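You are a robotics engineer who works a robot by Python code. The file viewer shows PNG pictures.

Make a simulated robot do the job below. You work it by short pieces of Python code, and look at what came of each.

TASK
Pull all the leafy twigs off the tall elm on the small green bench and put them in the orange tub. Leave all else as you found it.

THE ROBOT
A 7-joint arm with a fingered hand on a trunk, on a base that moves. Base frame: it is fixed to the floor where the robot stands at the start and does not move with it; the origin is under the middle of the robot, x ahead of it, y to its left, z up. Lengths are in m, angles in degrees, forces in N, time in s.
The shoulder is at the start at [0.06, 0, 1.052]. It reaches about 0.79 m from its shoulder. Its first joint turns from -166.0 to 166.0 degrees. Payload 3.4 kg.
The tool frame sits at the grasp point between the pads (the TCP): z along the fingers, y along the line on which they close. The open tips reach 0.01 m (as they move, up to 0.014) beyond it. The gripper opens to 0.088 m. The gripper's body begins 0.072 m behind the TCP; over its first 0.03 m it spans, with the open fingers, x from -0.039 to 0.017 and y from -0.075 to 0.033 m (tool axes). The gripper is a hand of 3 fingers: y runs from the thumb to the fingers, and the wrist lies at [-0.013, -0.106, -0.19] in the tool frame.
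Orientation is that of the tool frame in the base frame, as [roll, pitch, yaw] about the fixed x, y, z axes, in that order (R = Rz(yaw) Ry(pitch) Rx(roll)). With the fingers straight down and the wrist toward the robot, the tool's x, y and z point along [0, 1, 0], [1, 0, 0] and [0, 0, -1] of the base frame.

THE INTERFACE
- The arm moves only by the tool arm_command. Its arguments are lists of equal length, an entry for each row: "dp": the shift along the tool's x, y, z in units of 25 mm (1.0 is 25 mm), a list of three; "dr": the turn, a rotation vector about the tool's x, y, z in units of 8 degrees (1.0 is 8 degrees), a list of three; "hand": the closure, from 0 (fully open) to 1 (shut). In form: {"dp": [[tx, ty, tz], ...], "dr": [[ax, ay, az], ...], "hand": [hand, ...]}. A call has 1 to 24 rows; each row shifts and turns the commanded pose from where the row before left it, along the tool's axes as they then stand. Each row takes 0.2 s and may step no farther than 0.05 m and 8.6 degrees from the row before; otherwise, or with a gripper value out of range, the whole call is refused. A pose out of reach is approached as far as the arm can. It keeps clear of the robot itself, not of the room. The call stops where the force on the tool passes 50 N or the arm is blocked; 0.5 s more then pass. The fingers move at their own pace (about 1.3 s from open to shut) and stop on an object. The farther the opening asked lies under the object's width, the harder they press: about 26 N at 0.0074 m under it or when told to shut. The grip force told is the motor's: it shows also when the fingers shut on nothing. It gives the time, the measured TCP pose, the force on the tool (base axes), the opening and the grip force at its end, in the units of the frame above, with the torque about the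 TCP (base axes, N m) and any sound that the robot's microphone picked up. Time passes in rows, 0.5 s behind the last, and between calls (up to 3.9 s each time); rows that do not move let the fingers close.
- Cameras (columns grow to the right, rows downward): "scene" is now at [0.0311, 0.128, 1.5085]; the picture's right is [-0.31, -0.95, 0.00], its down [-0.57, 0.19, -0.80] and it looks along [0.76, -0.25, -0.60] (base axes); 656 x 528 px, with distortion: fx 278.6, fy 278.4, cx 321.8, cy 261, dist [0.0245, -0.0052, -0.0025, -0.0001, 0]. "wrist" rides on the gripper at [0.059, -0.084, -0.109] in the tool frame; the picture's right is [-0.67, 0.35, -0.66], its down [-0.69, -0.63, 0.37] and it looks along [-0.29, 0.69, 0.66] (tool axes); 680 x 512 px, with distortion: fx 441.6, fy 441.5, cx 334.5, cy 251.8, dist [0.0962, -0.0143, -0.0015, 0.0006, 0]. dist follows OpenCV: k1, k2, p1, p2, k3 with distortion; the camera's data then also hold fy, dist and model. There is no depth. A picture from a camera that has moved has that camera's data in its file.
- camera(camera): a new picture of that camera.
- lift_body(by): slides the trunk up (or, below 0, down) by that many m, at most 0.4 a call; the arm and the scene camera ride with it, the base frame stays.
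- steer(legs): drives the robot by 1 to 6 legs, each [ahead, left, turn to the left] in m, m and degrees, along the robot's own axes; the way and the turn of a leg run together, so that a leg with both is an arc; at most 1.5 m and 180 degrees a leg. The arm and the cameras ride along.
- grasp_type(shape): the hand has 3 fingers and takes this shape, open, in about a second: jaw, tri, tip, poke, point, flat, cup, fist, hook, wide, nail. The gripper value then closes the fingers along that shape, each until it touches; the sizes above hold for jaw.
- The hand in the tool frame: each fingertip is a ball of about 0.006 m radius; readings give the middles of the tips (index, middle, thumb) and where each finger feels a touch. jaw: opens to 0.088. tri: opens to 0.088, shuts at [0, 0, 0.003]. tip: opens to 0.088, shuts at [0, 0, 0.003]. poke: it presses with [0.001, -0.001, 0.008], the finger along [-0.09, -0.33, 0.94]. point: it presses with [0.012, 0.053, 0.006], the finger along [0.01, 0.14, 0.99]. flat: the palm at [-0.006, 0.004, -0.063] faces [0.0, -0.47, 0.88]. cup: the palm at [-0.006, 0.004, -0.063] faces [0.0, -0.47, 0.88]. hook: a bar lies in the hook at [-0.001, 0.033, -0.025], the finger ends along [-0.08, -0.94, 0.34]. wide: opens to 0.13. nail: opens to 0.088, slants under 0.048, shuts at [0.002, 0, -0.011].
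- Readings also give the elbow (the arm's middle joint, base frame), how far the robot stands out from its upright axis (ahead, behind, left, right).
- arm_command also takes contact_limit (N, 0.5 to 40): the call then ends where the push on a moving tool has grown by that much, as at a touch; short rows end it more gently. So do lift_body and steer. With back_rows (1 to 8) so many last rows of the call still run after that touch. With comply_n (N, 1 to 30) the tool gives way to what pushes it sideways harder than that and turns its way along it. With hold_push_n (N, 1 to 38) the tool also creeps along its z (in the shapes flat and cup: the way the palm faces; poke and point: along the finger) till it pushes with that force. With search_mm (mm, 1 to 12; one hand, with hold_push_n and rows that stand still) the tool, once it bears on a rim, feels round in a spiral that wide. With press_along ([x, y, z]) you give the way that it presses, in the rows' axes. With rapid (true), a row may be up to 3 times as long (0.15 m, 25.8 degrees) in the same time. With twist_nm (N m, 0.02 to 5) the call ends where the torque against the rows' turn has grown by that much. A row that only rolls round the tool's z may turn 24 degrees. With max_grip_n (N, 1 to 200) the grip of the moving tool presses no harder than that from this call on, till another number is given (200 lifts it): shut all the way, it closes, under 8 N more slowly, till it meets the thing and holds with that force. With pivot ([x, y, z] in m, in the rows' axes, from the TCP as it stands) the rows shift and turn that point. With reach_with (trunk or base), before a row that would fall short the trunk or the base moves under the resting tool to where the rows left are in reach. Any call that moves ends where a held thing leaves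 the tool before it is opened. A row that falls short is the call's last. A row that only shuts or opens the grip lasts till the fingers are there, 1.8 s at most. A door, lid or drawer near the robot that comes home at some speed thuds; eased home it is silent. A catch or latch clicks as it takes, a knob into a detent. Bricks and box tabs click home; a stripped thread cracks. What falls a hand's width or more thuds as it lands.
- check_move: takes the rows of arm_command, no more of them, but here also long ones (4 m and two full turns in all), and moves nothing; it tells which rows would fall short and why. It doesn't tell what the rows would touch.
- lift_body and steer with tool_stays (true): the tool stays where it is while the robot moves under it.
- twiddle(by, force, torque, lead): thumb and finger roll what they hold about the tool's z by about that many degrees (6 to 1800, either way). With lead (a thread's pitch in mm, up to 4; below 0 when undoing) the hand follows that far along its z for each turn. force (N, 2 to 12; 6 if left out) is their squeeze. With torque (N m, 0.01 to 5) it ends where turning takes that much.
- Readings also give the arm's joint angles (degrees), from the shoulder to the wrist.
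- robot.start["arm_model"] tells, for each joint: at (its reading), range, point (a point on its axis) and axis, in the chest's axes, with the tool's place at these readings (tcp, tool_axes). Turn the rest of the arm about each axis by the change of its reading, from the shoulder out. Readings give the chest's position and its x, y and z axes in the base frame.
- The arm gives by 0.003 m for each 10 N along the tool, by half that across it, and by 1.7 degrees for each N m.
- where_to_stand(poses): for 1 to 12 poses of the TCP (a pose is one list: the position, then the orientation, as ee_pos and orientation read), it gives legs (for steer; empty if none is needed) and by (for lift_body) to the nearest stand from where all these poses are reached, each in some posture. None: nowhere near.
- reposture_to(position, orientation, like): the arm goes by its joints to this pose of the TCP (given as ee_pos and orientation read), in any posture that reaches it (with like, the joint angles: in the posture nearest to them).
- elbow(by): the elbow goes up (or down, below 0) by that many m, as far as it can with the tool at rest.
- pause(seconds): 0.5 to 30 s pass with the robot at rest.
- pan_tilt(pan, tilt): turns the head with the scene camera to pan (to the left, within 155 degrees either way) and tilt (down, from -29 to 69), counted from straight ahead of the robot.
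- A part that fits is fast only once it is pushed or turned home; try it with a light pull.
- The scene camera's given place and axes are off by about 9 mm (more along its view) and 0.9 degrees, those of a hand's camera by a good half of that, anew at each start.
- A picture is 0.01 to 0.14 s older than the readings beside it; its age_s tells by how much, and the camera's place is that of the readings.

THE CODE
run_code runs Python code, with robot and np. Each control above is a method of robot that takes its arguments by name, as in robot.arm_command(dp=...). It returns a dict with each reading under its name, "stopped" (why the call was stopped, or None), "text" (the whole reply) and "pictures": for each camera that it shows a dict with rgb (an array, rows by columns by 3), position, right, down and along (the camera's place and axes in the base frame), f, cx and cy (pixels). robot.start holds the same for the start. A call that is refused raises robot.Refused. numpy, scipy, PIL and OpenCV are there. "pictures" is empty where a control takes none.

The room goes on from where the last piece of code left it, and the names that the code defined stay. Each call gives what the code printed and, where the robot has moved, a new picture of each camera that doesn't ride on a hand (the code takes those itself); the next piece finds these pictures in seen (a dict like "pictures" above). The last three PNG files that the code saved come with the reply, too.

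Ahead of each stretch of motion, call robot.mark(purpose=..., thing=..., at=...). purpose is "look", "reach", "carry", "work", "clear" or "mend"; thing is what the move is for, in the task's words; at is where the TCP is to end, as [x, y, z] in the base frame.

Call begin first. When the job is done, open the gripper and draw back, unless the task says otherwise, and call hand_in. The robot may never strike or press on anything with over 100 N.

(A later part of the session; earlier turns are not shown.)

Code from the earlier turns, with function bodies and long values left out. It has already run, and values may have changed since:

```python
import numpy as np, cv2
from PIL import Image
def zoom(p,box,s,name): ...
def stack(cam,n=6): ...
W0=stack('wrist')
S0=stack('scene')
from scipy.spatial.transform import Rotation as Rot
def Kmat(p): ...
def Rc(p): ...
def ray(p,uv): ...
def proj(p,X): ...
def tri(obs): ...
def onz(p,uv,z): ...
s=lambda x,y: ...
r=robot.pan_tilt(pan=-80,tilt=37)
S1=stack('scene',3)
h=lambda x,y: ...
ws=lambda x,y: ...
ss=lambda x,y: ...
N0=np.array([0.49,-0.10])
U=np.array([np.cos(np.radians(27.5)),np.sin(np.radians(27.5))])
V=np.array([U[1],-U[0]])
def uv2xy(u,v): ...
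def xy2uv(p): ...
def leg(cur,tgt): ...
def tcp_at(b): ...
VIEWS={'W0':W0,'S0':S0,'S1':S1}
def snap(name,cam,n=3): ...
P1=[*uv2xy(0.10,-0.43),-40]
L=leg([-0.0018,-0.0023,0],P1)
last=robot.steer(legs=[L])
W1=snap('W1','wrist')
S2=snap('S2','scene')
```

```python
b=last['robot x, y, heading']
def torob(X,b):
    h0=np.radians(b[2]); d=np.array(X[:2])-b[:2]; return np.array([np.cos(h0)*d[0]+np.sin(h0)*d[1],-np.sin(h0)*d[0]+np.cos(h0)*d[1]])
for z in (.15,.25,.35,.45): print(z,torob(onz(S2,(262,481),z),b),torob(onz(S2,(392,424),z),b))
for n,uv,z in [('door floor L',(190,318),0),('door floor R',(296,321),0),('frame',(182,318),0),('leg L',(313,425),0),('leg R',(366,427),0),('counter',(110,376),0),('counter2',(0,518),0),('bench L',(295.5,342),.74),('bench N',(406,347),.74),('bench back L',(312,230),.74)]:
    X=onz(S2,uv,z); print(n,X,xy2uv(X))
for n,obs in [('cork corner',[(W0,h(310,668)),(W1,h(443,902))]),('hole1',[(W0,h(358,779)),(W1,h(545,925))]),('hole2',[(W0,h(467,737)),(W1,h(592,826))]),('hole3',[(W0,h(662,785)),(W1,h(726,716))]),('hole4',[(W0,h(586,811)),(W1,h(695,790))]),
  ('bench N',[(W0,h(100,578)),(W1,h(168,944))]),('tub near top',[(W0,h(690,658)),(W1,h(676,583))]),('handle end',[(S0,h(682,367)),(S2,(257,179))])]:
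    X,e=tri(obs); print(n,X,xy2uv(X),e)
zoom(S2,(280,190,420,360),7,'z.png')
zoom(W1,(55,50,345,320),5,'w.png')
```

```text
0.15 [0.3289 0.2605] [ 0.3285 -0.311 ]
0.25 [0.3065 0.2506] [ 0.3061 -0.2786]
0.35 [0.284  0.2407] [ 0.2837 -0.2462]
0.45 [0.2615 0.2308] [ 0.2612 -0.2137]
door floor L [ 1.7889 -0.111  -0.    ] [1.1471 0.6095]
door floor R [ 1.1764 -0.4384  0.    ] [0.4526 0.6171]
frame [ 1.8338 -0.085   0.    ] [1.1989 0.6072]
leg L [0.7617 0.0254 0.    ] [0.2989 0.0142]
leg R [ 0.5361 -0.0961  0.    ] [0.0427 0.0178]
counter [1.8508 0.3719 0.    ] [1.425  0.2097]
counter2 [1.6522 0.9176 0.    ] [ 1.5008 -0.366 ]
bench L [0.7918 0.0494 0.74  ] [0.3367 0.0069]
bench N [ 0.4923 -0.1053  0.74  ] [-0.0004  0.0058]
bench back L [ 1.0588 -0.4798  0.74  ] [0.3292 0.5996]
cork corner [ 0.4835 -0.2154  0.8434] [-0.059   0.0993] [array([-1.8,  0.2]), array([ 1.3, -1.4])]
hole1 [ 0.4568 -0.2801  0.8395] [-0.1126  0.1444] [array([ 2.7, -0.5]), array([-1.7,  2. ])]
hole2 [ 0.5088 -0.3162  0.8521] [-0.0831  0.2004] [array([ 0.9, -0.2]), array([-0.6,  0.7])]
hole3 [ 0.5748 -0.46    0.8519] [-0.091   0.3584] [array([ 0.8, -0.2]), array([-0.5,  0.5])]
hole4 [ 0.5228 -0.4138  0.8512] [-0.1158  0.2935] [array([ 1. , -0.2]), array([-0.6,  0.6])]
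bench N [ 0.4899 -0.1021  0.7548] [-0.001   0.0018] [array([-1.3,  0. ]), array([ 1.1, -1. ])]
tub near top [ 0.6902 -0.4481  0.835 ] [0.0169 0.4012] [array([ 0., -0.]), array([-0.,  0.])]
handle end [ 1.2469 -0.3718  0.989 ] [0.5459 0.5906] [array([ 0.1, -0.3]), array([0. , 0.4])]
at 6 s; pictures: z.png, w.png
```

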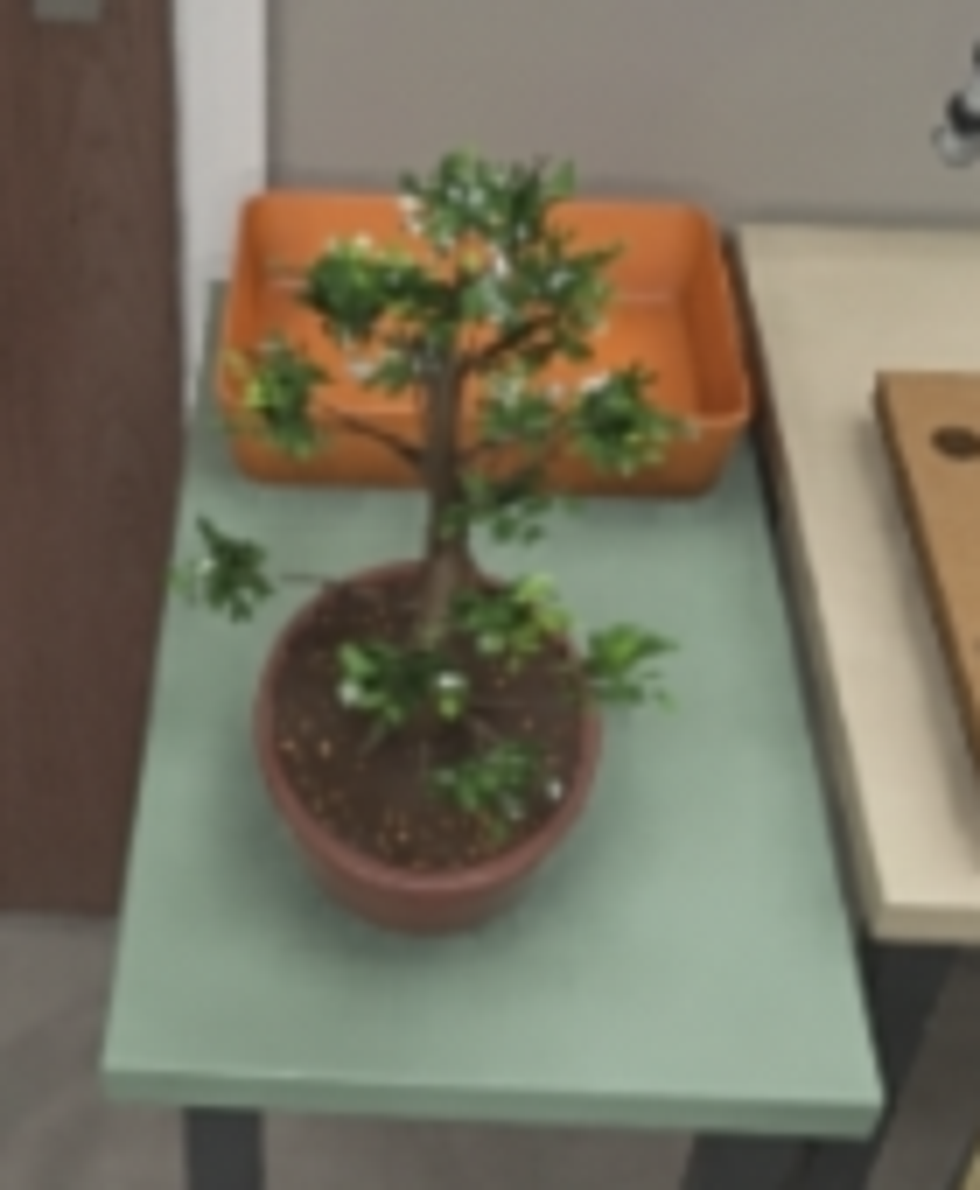

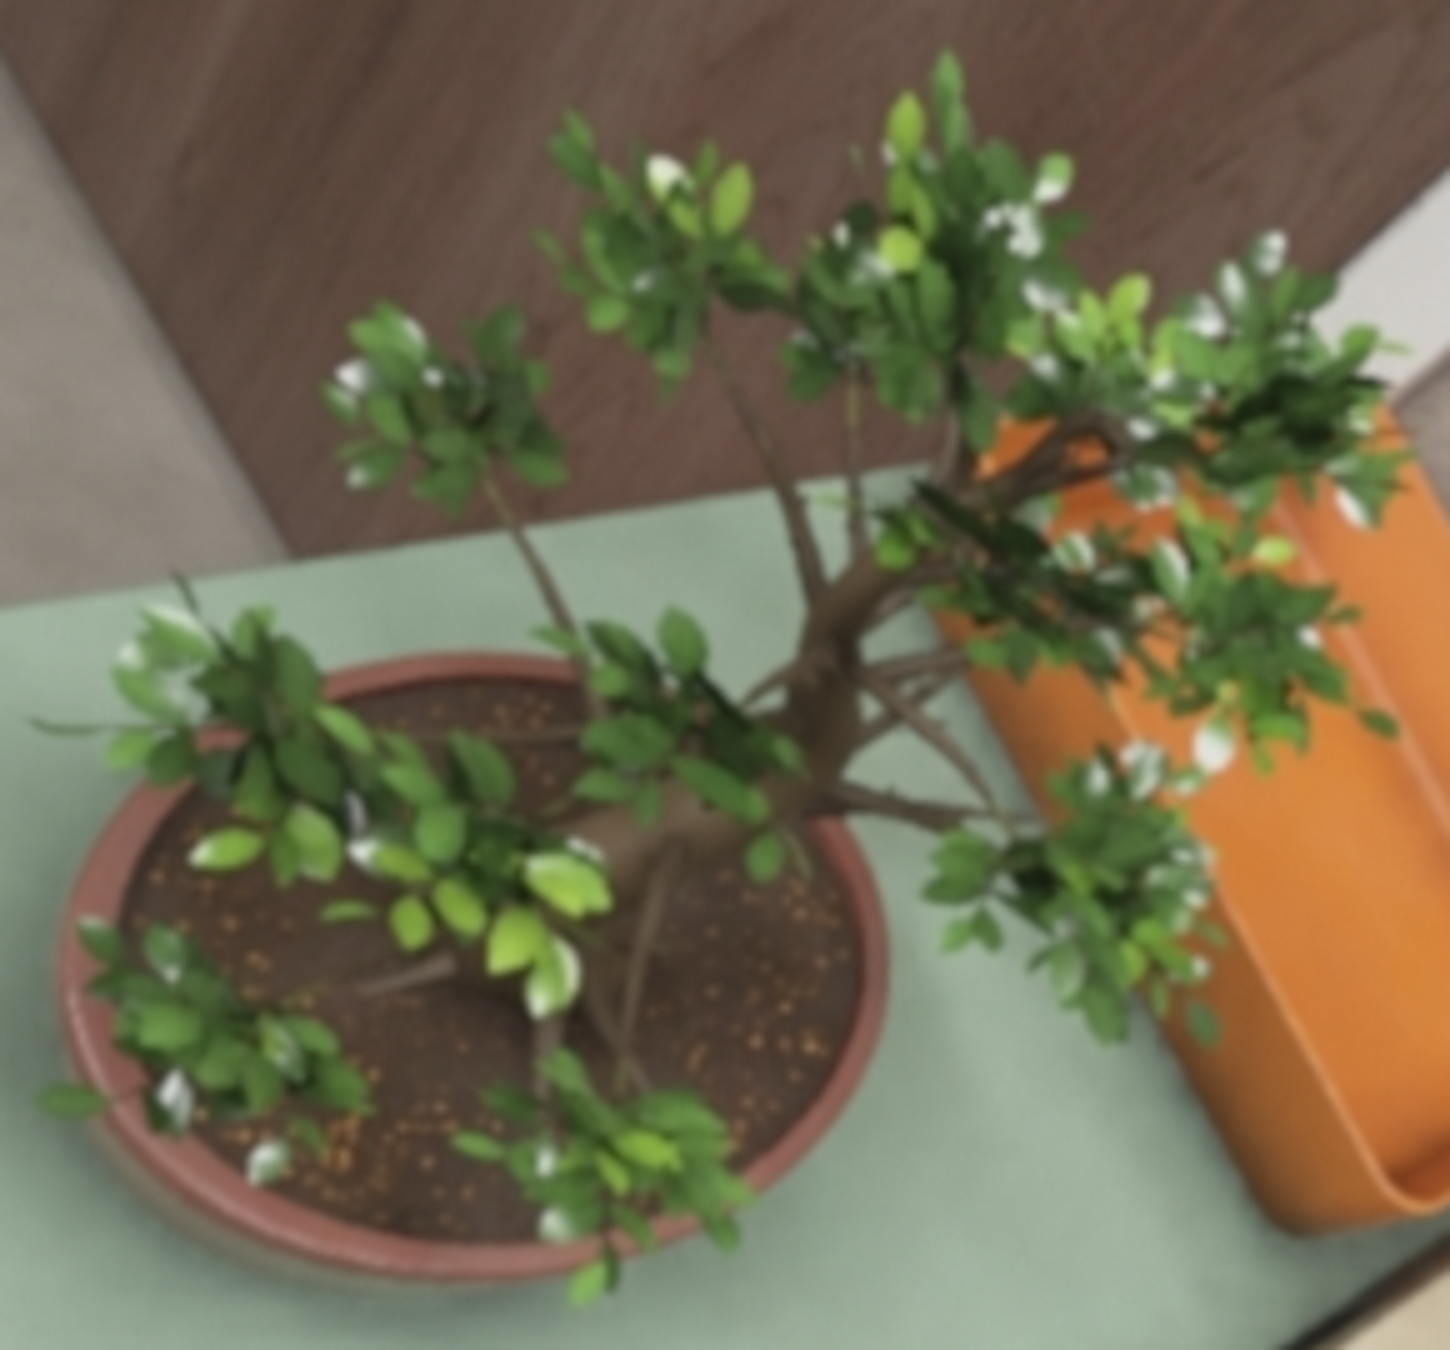

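```python
def clear_path(cur,L):
    x,y,th=cur[0],cur[1],np.radians(cur[2]); n=60; mb=9;mw=9
    e=np.linspace(-1,1,21); sq=np.array([(a*.275,s_*.27) for a in e for s_ in(-1,1)]+[(s_*.275,a*.27) for a in e for s_ in(-1,1)])
    for i in range(n):
        t=th+np.radians(L[2])/n/2; x+=(np.cos(t)*L[0]-np.sin(t)*L[1])/n; y+=(np.sin(t)*L[0]+np.cos(t)*L[1])/n; th+=np.radians(L[2])/n
        P=np.array([xy2uv([x+np.cos(th)*a-np.sin(th)*c,y+np.sin(th)*a+np.cos(th)*c]) for a,c in sq])
        d=np.hypot(np.maximum(0,np.maximum(-P[:,0],P[:,0]-.34)),np.maximum(0,-P[:,1])); mb=min(mb,d.min()); mw=min(mw,(.6-P[:,1]).min())
    return round(mb,3),round(mw,3)
P2=[*uv2xy(0.50,-0.38),-80];P2b=[*uv2xy(0.73,-0.12),-116];P3=[*uv2xy(0.675,0.22),-152.5]
c=b
for P in (P2,P2b,P3): L=leg(c,P); print(L,clear_path(c,L)); c=P
robot.mark(purpose='reach',thing='the tall elm on the small green bench',at=tcp_at(P2b))
last=robot.steer(legs=[leg(b,P2)]); b=last['robot x, y, heading']; print(b,last['stopped'])
W2=snap('W2','wrist');S3=snap('S3','scene')
if last['stopped'] is None and clear_path(b,leg(b,P2b))[0]>0.06:
    last=robot.steer(legs=[leg(b,P2b)]); b=last['robot x, y, heading']; print(b,last['stopped'])
    W3=snap('W3','wrist');S4=snap('S4','scene')
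    zoom(W3,(0,0,680,512),2,'w3.png')
zoom(W2,(0,0,680,512),2,'w2.png')
```

```text
[0.07639604377682588, 0.39906767116985087, -40.4] (np.float64(0.088), np.float64(0.637))
[0.07940813566578098, 0.34385772365610784, -36.0] (np.float64(0.11), np.float64(0.339))
[0.1614249380053635, 0.3109043065876397, -36.5] (np.float64(0.06), np.float64(0.11))
[0.7644, 0.4672, -81.1] None
[1.0858, 0.3443, -115.7] None
at 11 s; pictures: scene, w3.png, w2.png
```

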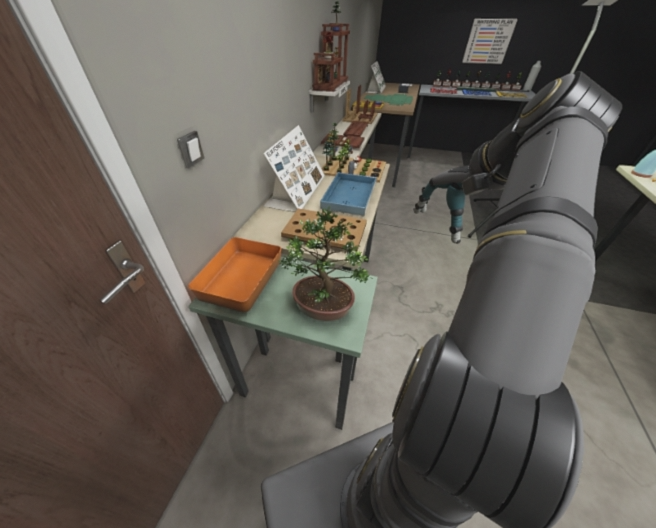

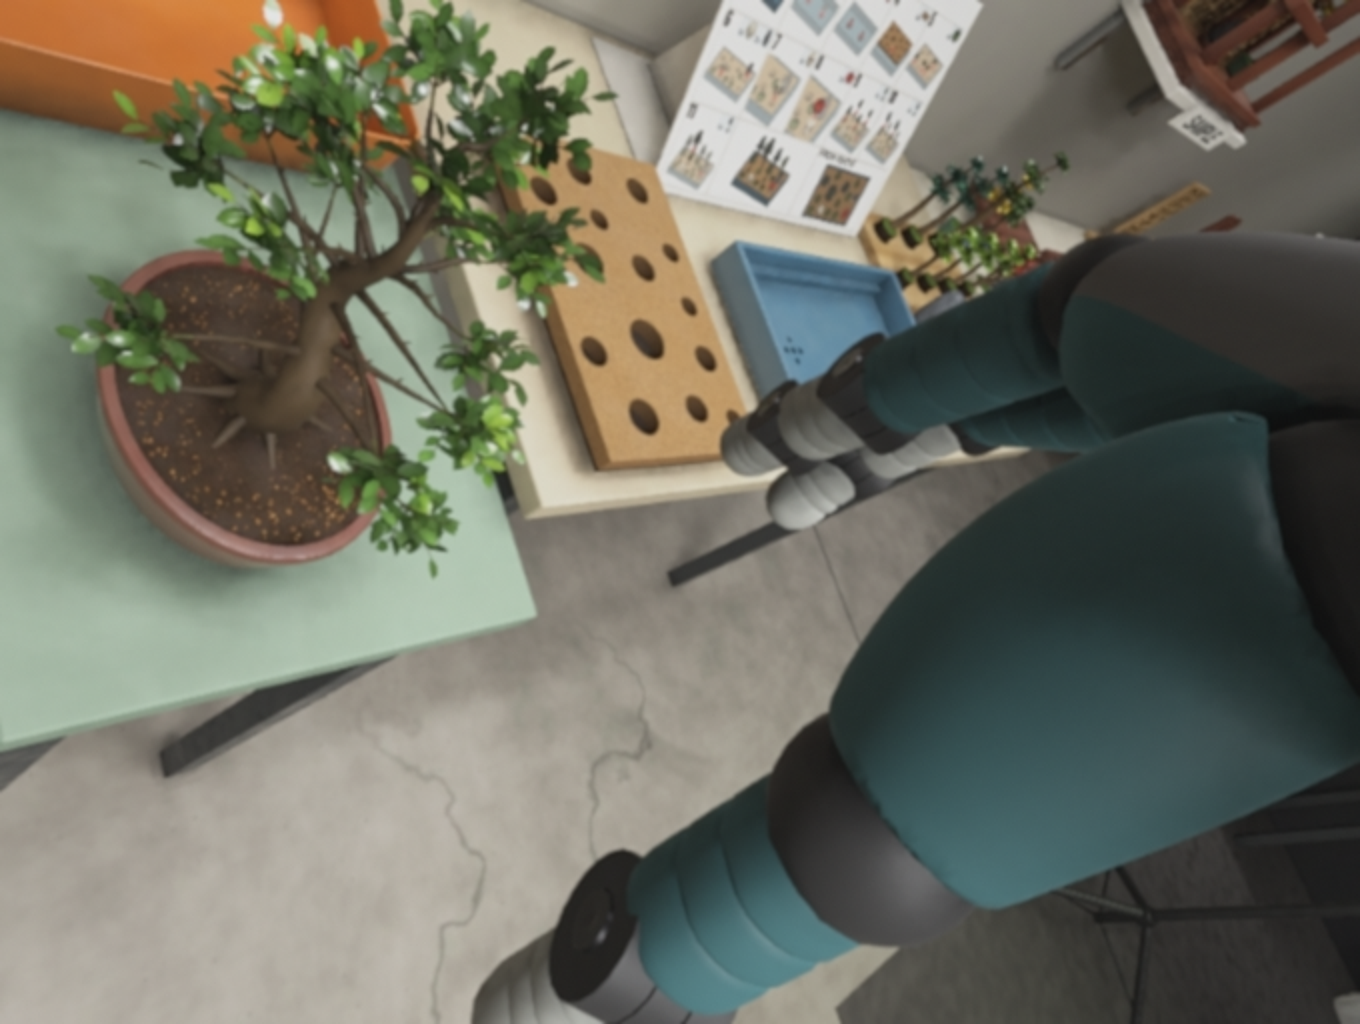

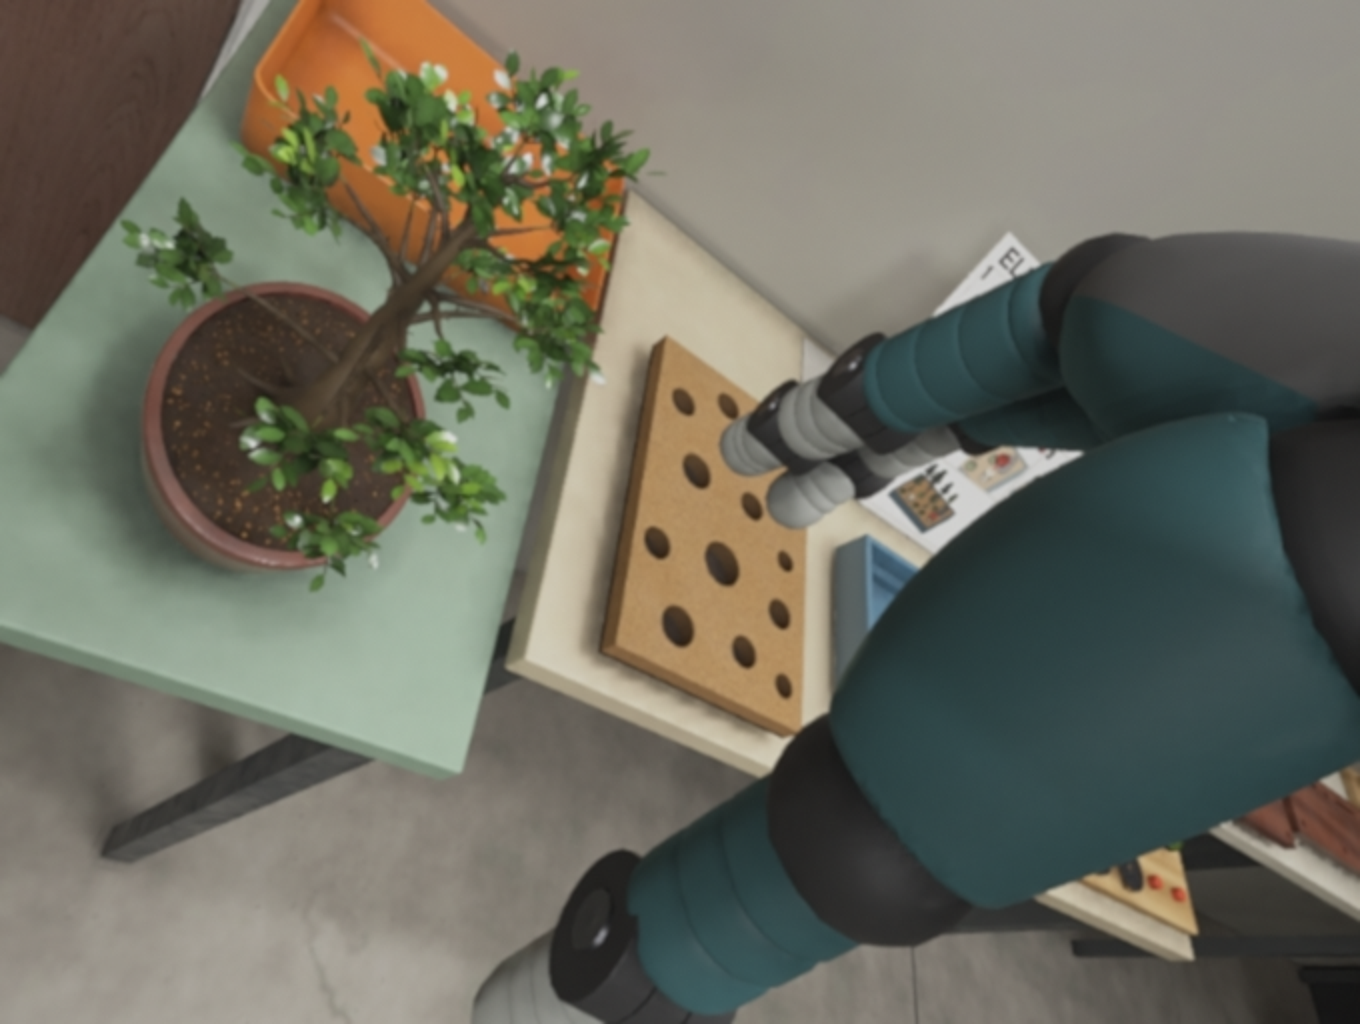

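```python
from PIL import ImageDraw, ImageFont
from scipy import ndimage as ndi
try: FONT=ImageFont.truetype('DejaVuSans.ttf',16)
except: FONT=ImageFont.load_default(size=16)
def sharpen(a,k=1.0,s=1.5,gam=0.8):
    a=a.astype(float); g=cv2.GaussianBlur(a,(0,0),s); a=np.clip(a+k*(a-g),0,255); return (255*(a/255)**gam)
def virt(p,target,half,size=(1200,1200),up=(0,0,1),k=1.0,gam=0.75):
    o=np.array(p['position'],float); al=np.array(target,float)-o; D=np.linalg.norm(al); al/=D
    rt=np.cross(al,up); rt/=np.linalg.norm(rt); dn=np.cross(al,rt); f=size[0]/2*D/half
    v=dict(position=o,right=rt,down=dn,along=al,f=f,fy=f,cx=size[0]/2,cy=size[1]/2,dist=np.zeros(5))
    Rv=np.array([rt,dn,al]).T
    m1,m2=cv2.initUndistortRectifyMap(Kmat(p),np.array(p['dist'],float),Rv.T@Rc(p),Kmat(v),size,cv2.CV_32FC1)
    v['rgb']=np.clip(cv2.remap(sharpen(p['rgb'],k,gam=gam).astype('float32'),m1,m2,cv2.INTER_CUBIC),0,255).astype('uint8'); v['src']=p
    return v
def show(v,name,lines=(),pts=(),grid=100):
    im=Image.fromarray(v['rgb']); d=ImageDraw.Draw(im); W,H=im.size
    if grid:
        for x in range(0,W,grid): d.line([(x,0),(x,8)],fill='yellow'); d.text((x+2,8),str(x),fill='yellow',font=FONT)
        for y in range(grid,H,grid): d.line([(0,y),(8,y)],fill='yellow'); d.text((10,y-8),str(y),fill='yellow',font=FONT)
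        for x in range(grid,W,grid):
            for y in range(grid,H,grid): d.line([(x-3,y),(x+3,y)],fill='yellow'); d.line([(x,y-3),(x,y+3)],fill='yellow')
    for lab,P,c in lines:
        q=proj(v,P); d.line([tuple(a) for a in q],fill=c,width=1); d.text(tuple(q[-1]+3),str(lab),fill=c,font=FONT)
    for lab,P,c in pts:
        q=proj(v,P)[0]; d.ellipse([q[0]-3,q[1]-3,q[0]+3,q[1]+3],outline=c); d.text(tuple(q+4),str(lab),fill=c,font=FONT)
    if name: im.save(name)
    return im
TC=np.array([0.725,-0.15,0.98])
Vv={n:virt(VIEWS[n],TC,0.18) for n in('W0','W1','W2','W3')}
for n in('W0','W2','W3'): show(Vv[n],n+'.png')
```

```text
at 11 s; pictures: W0.png, W2.png, W3.png
```

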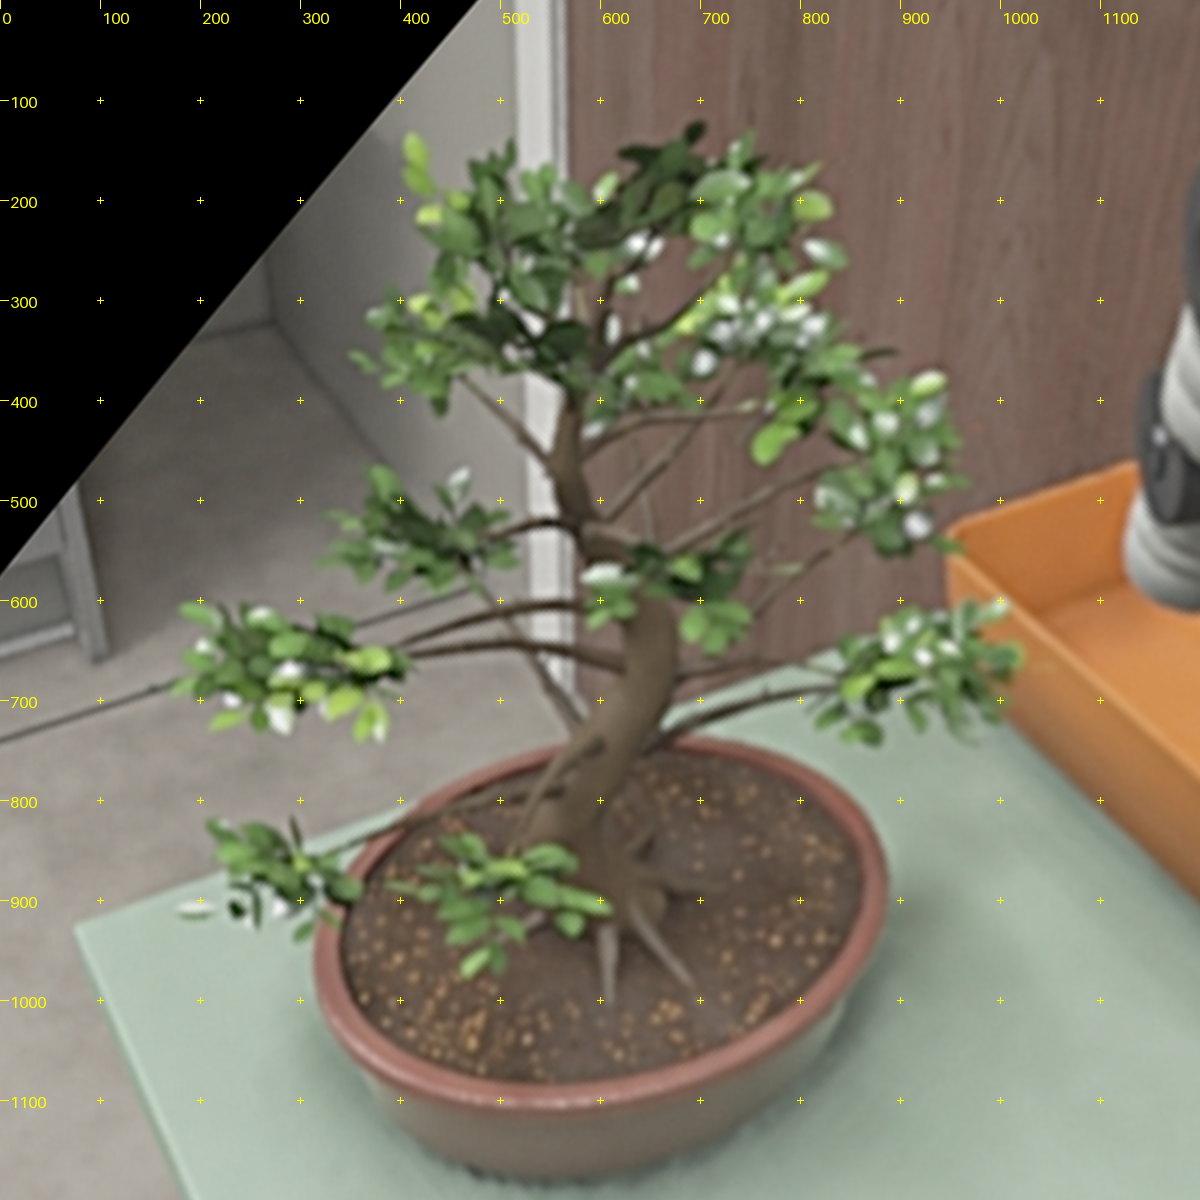

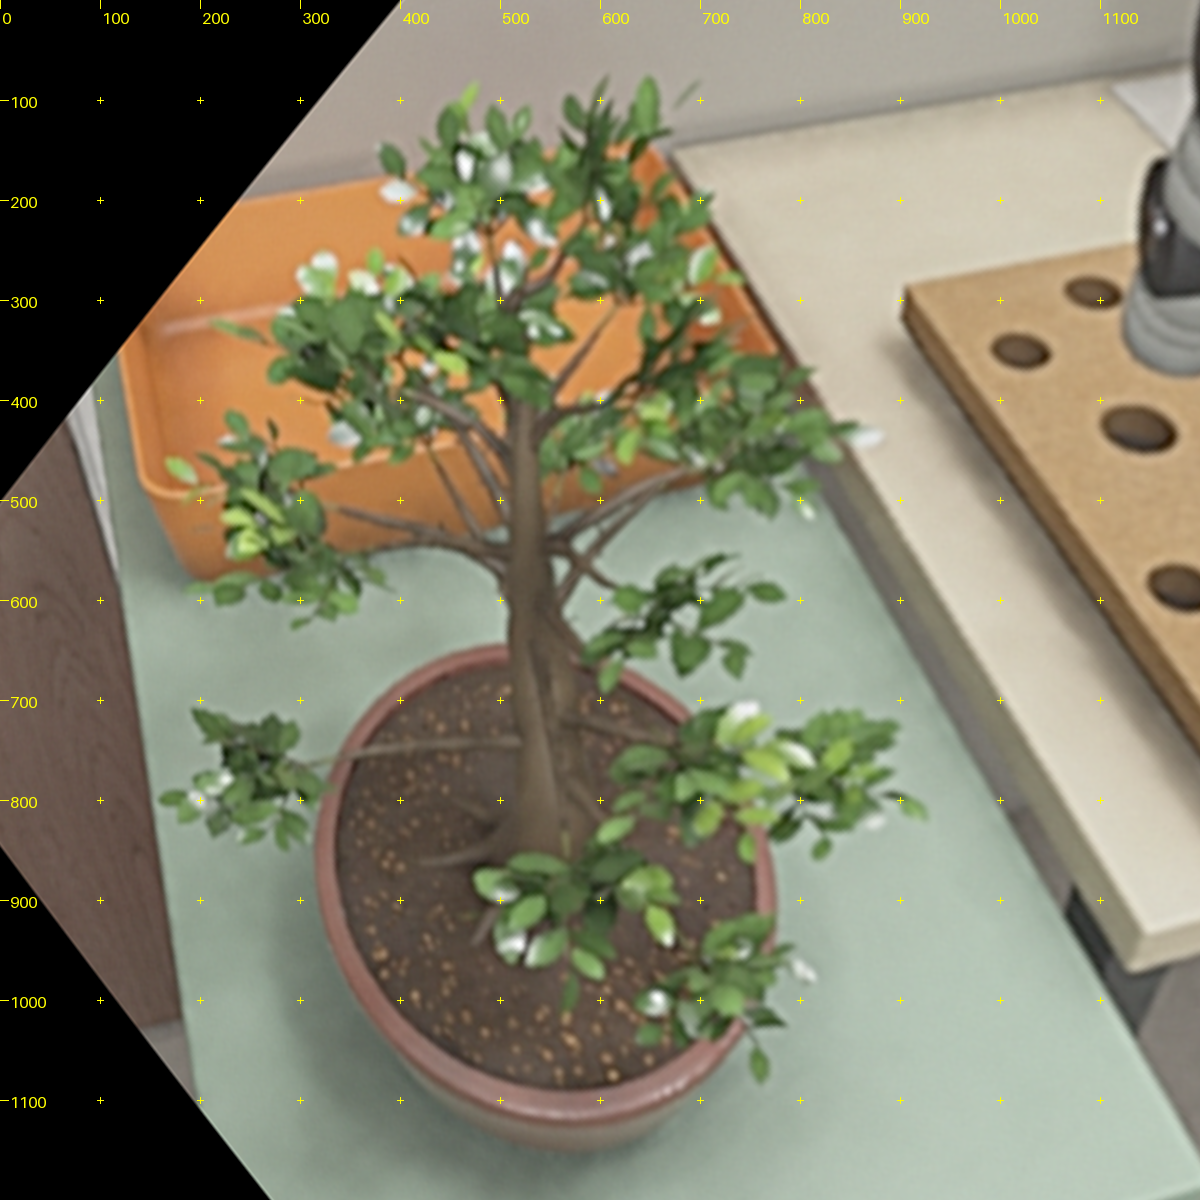

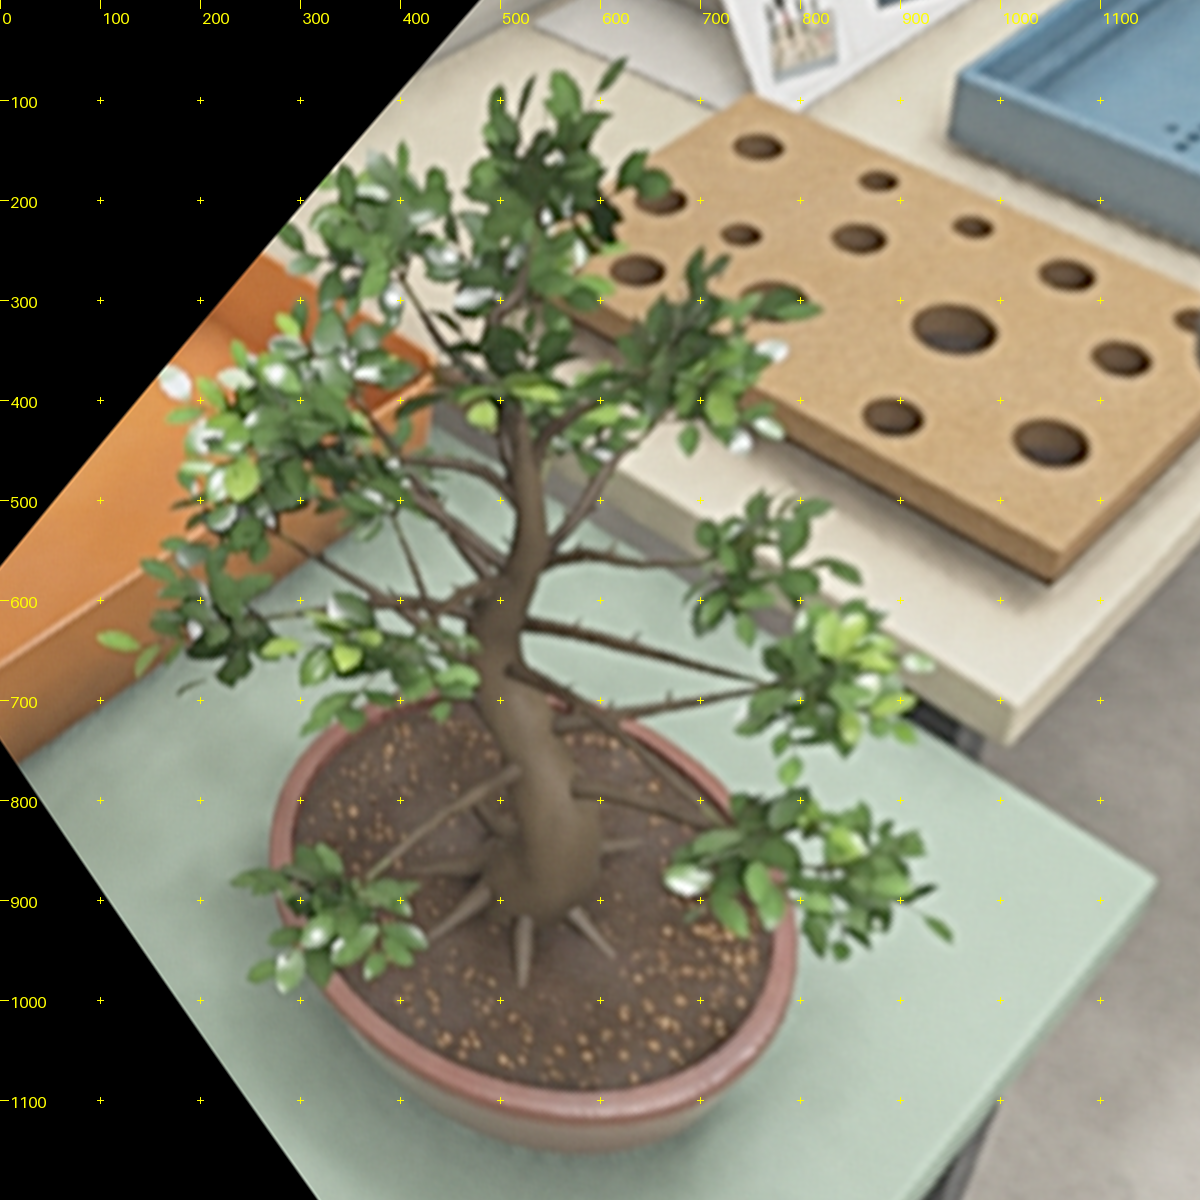

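```python
AM=robot.start['arm_model']; Q0=np.radians(AM['at']); QR=np.radians(AM['range']); PT=np.array(AM['point']); AX=np.array(AM['axis']); AX/=np.linalg.norm(AX,axis=1)[:,None]
T0=np.array(AM['tcp']); R0=np.array(AM['tool_axes']).T
def rod(a,t):
    K=np.array([[0,-a[2],a[1]],[a[2],0,-a[0]],[-a[1],a[0],0]]); return np.eye(3)+np.sin(t)*K+(1-np.cos(t))*K@K
def fk(q):
    R=np.eye(3);t=np.zeros(3);ps=[];ax=[]
    for i in range(7):
        ps.append(R@PT[i]+t);ax.append(R@AX[i])
        Ri=rod(AX[i],q[i]-Q0[i]); t=t+R@(PT[i]-Ri@PT[i]); R=R@Ri
    return R@T0+t,R@R0,np.array(ps),np.array(ax)
def ik(p,R,q,it=60,mid=0.02):
    q=np.array(q,float); qm=QR.mean(1); qw=(QR[:,1]-QR[:,0])/2
    for k in range(it):
        x,Rx,ps,ax=fk(q); e=np.r_[p-x,0.2*Rot.from_matrix(R@Rx.T).as_rotvec()]
        J=np.r_[np.cross(ax,x-ps).T,0.2*ax.T]; Jp=J.T@np.linalg.inv(J@J.T+1e-4*np.eye(6))
        dq=Jp@e; g=-((q-qm)/qw)**5*mid*(k<it-8)
        dq+= (np.eye(7)-Jp@J)@g; dq*=min(1,0.3/np.abs(dq).max()); q=np.clip(q+dq,QR[:,0]+.02,QR[:,1]-.02)
        if np.linalg.norm(e)<2e-4 and (mid==0 or k>10): break
    return q,np.linalg.norm(e)
def Rz(a): return Rot.from_euler('z',a,degrees=True).as_matrix()
def Rdown(yaw): return Rot.from_euler('xyz',[180,0,yaw],degrees=True).as_matrix()
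for u_,v_,hd in [(0.675,0.22,-152.5),(0.69,0.20,-146)]:
    B=np.r_[uv2xy(u_,v_),1.10]; print(u_,v_,hd)
    for az in range(0,360,45):
        row=[]
        for z in (0.9,1.04):
            p=np.array([0.72+.07*np.cos(np.radians(az)),-0.15+.07*np.sin(np.radians(az)),z])
            for yaw in (az,az+180):
                q,e=ik(Rz(-hd)@(p-B),Rz(-hd)@Rdown(yaw),Q0); row.append(f"{(yaw-hd-90+180)%360-180:6.0f}:{'ok' if e<1e-3 else '--'} j4={np.degrees(q[3]):3.0f} j6={np.degrees(q[5]):4.0f}")
        print(az,*row)
    for uu,vv in[(0.16,0.49),(0.22,0.49),(0.1,0.49)]:
        p=np.r_[uv2xy(uu,vv),0.80]; print('tub',uu,[(d,round(ik(Rz(-hd)@(p-B),Rz(-hd)@Rdown(hd+90+d),Q0)[1],3)) for d in(-60,-30,0,30,60,90)])
```

```text
0.675 0.22 -152.5
0     62:ok j4=117 j6=  43   -118:ok j4=102 j6=  71     62:ok j4=111 j6=  62   -118:ok j4= 96 j6=  86
45    108:ok j4= 91 j6=  74    -72:ok j4=126 j6=  26    108:ok j4= 85 j6=  92    -72:ok j4=120 j6=  46
90    152:ok j4= 60 j6=  98    -28:ok j4=128 j6=  -4    152:-- j4= 52 j6= 114    -28:ok j4=122 j6=  23
135   -162:-- j4= 42 j6= 109     18:ok j4=106 j6=  20   -162:-- j4= 31 j6= 114     18:ok j4=100 j6=  39
180   -118:ok j4= 58 j6=  80     62:ok j4= 73 j6=  56   -118:ok j4= 49 j6=  95     62:ok j4= 66 j6=  72
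225    -72:ok j4= 88 j6=  43    108:ok j4= 37 j6=  91    -72:ok j4= 82 j6=  59    108:-- j4= 14 j6= 113
270    -28:ok j4=115 j6=   7    152:ok j4= 33 j6= 108    -28:ok j4=109 j6=  29    152:-- j4= 11 j6= 114
315     18:ok j4=127 j6=  -0   -162:ok j4= 69 j6= 105     18:ok j4=121 j6=  29   -162:-- j4= 61 j6= 114
tub 0.16 [(-60, np.float64(0.005)), (-30, np.float64(0.0)), (0, np.float64(0.0)), (30, np.float64(0.0)), (60, np.float64(0.0)), (90, np.float64(0.0))]
tub 0.22 [(-60, np.float64(0.0)), (-30, np.float64(0.0)), (0, np.float64(0.0)), (30, np.float64(0.0)), (60, np.float64(0.0)), (90, np.float64(0.0))]
tub 0.1 [(-60, np.float64(0.111)), (-30, np.float64(0.004)), (0, np.float64(0.0)), (30, np.float64(0.0)), (60, np.float64(0.0)), (90, np.float64(0.0))]
0.69 0.2 -146
0     56:ok j4=114 j6=  42   -124:ok j4= 97 j6=  73     56:ok j4=108 j6=  61   -124:ok j4= 91 j6=  87
45    101:ok j4= 88 j6=  74    -79:ok j4=122 j6=  28    101:ok j4= 82 j6=  92    -79:ok j4=116 j6=  47
90    146:ok j4= 55 j6= 100    -34:ok j4=125 j6=  -2    146:-- j4= 44 j6= 114    -34:ok j4=119 j6=  25
135   -169:-- j4= 39 j6= 112     11:ok j4=104 j6=  19   -169:-- j4= 32 j6= 114     11:ok j4= 98 j6=  38
180   -124:ok j4= 49 j6=  85     56:ok j4= 69 j6=  57   -124:-- j4= 37 j6= 103     56:ok j4= 62 j6=  72
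225    -79:ok j4= 82 j6=  46    101:ok j4= 19 j6=  99    -79:ok j4= 76 j6=  86    101:-- j4= 26 j6= 106
270    -34:ok j4=110 j6=  38    146:-- j4= 21 j6= 112    -34:ok j4=105 j6=  47    146:-- j4=  3 j6= 114
315     11:ok j4=124 j6=   1   -169:ok j4= 61 j6= 107     11:ok j4=118 j6=  27   -169:-- j4= 52 j6= 114
tub 0.16 [(-60, np.float64(0.011)), (-30, np.float64(0.0)), (0, np.float64(0.0)), (30, np.float64(0.0)), (60, np.float64(0.0)), (90, np.float64(0.0))]
tub 0.22 [(-60, np.float64(0.0)), (-30, np.float64(0.0)), (0, np.float64(0.003)), (30, np.float64(0.0)), (60, np.float64(0.0)), (90, np.float64(0.0))]
tub 0.1 [(-60, np.float64(0.128)), (-30, np.float64(0.008)), (0, np.float64(0.0)), (30, np.float64(0.0)), (60, np.float64(0.0)), (90, np.float64(0.017))]
at 11 s; pictures: none, as the robot has not moved
```

```python
P3=[*uv2xy(0.68,0.215),-150]
L=leg(b,P3); print(L,clear_path(b,L))
robot.mark(purpose='reach',thing='the tall elm on the small green bench',at=tcp_at(P3))
last=robot.steer(legs=[L]); b=last['robot x, y, heading']; print(last['text'],xy2uv(b))
W4=snap('W4','wrist');S5=snap('S5','scene')
zoom(W4,(0,0,680,512),2,'w.png')
Vv['W4']=virt(W4,TC,0.18); show(Vv['W4'],'W4.png'); show(Vv['W1'],'W1.png')
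```

```text
[0.16528115628909223, 0.30097690371801183, -34.3] (np.float64(0.056), np.float64(0.103))
t: 13.9
ee_pos: [0.7985, 0.022, 1.2387]
orientation: [179.9, 0.0, -59.1]
wrist_force: [-1.0, -0.1, 0.0]
torque: [0.01, -0.06, 0.01]
grip_width: 0.0877
grasp_force: 0.0
shape: jaw
fingertips: [[0.0049, 0.0487, 0.0024], [-0.0089, 0.0497, 0.0028], [0.0004, -0.0508, 0.0011]]
joint angles: [60.1, -10.0, 7.8, 84.8, 30.1, 81.4, -50.4]
elbow: [1.1539, -0.019, 1.3124]
trunk travel left (down, up): [-0.525, 0.065]
robot x, y, heading: [1.1944, 0.0243, -149.2]
stands out: [0.407, 0.268, 0.27, 0.279]
chest position: [1.1974, 0.0226, 1.0521]
chest axes: [[-0.8589, -0.5121, 0.0006], [0.5121, -0.8589, -0.0004], [0.0007, 0.0, 1.0]]
head pan, tilt: [-20.1, 41.9] [0.6822 0.215 ]
at 14 s; pictures: scene, w.png, W4.png, W1.png
```

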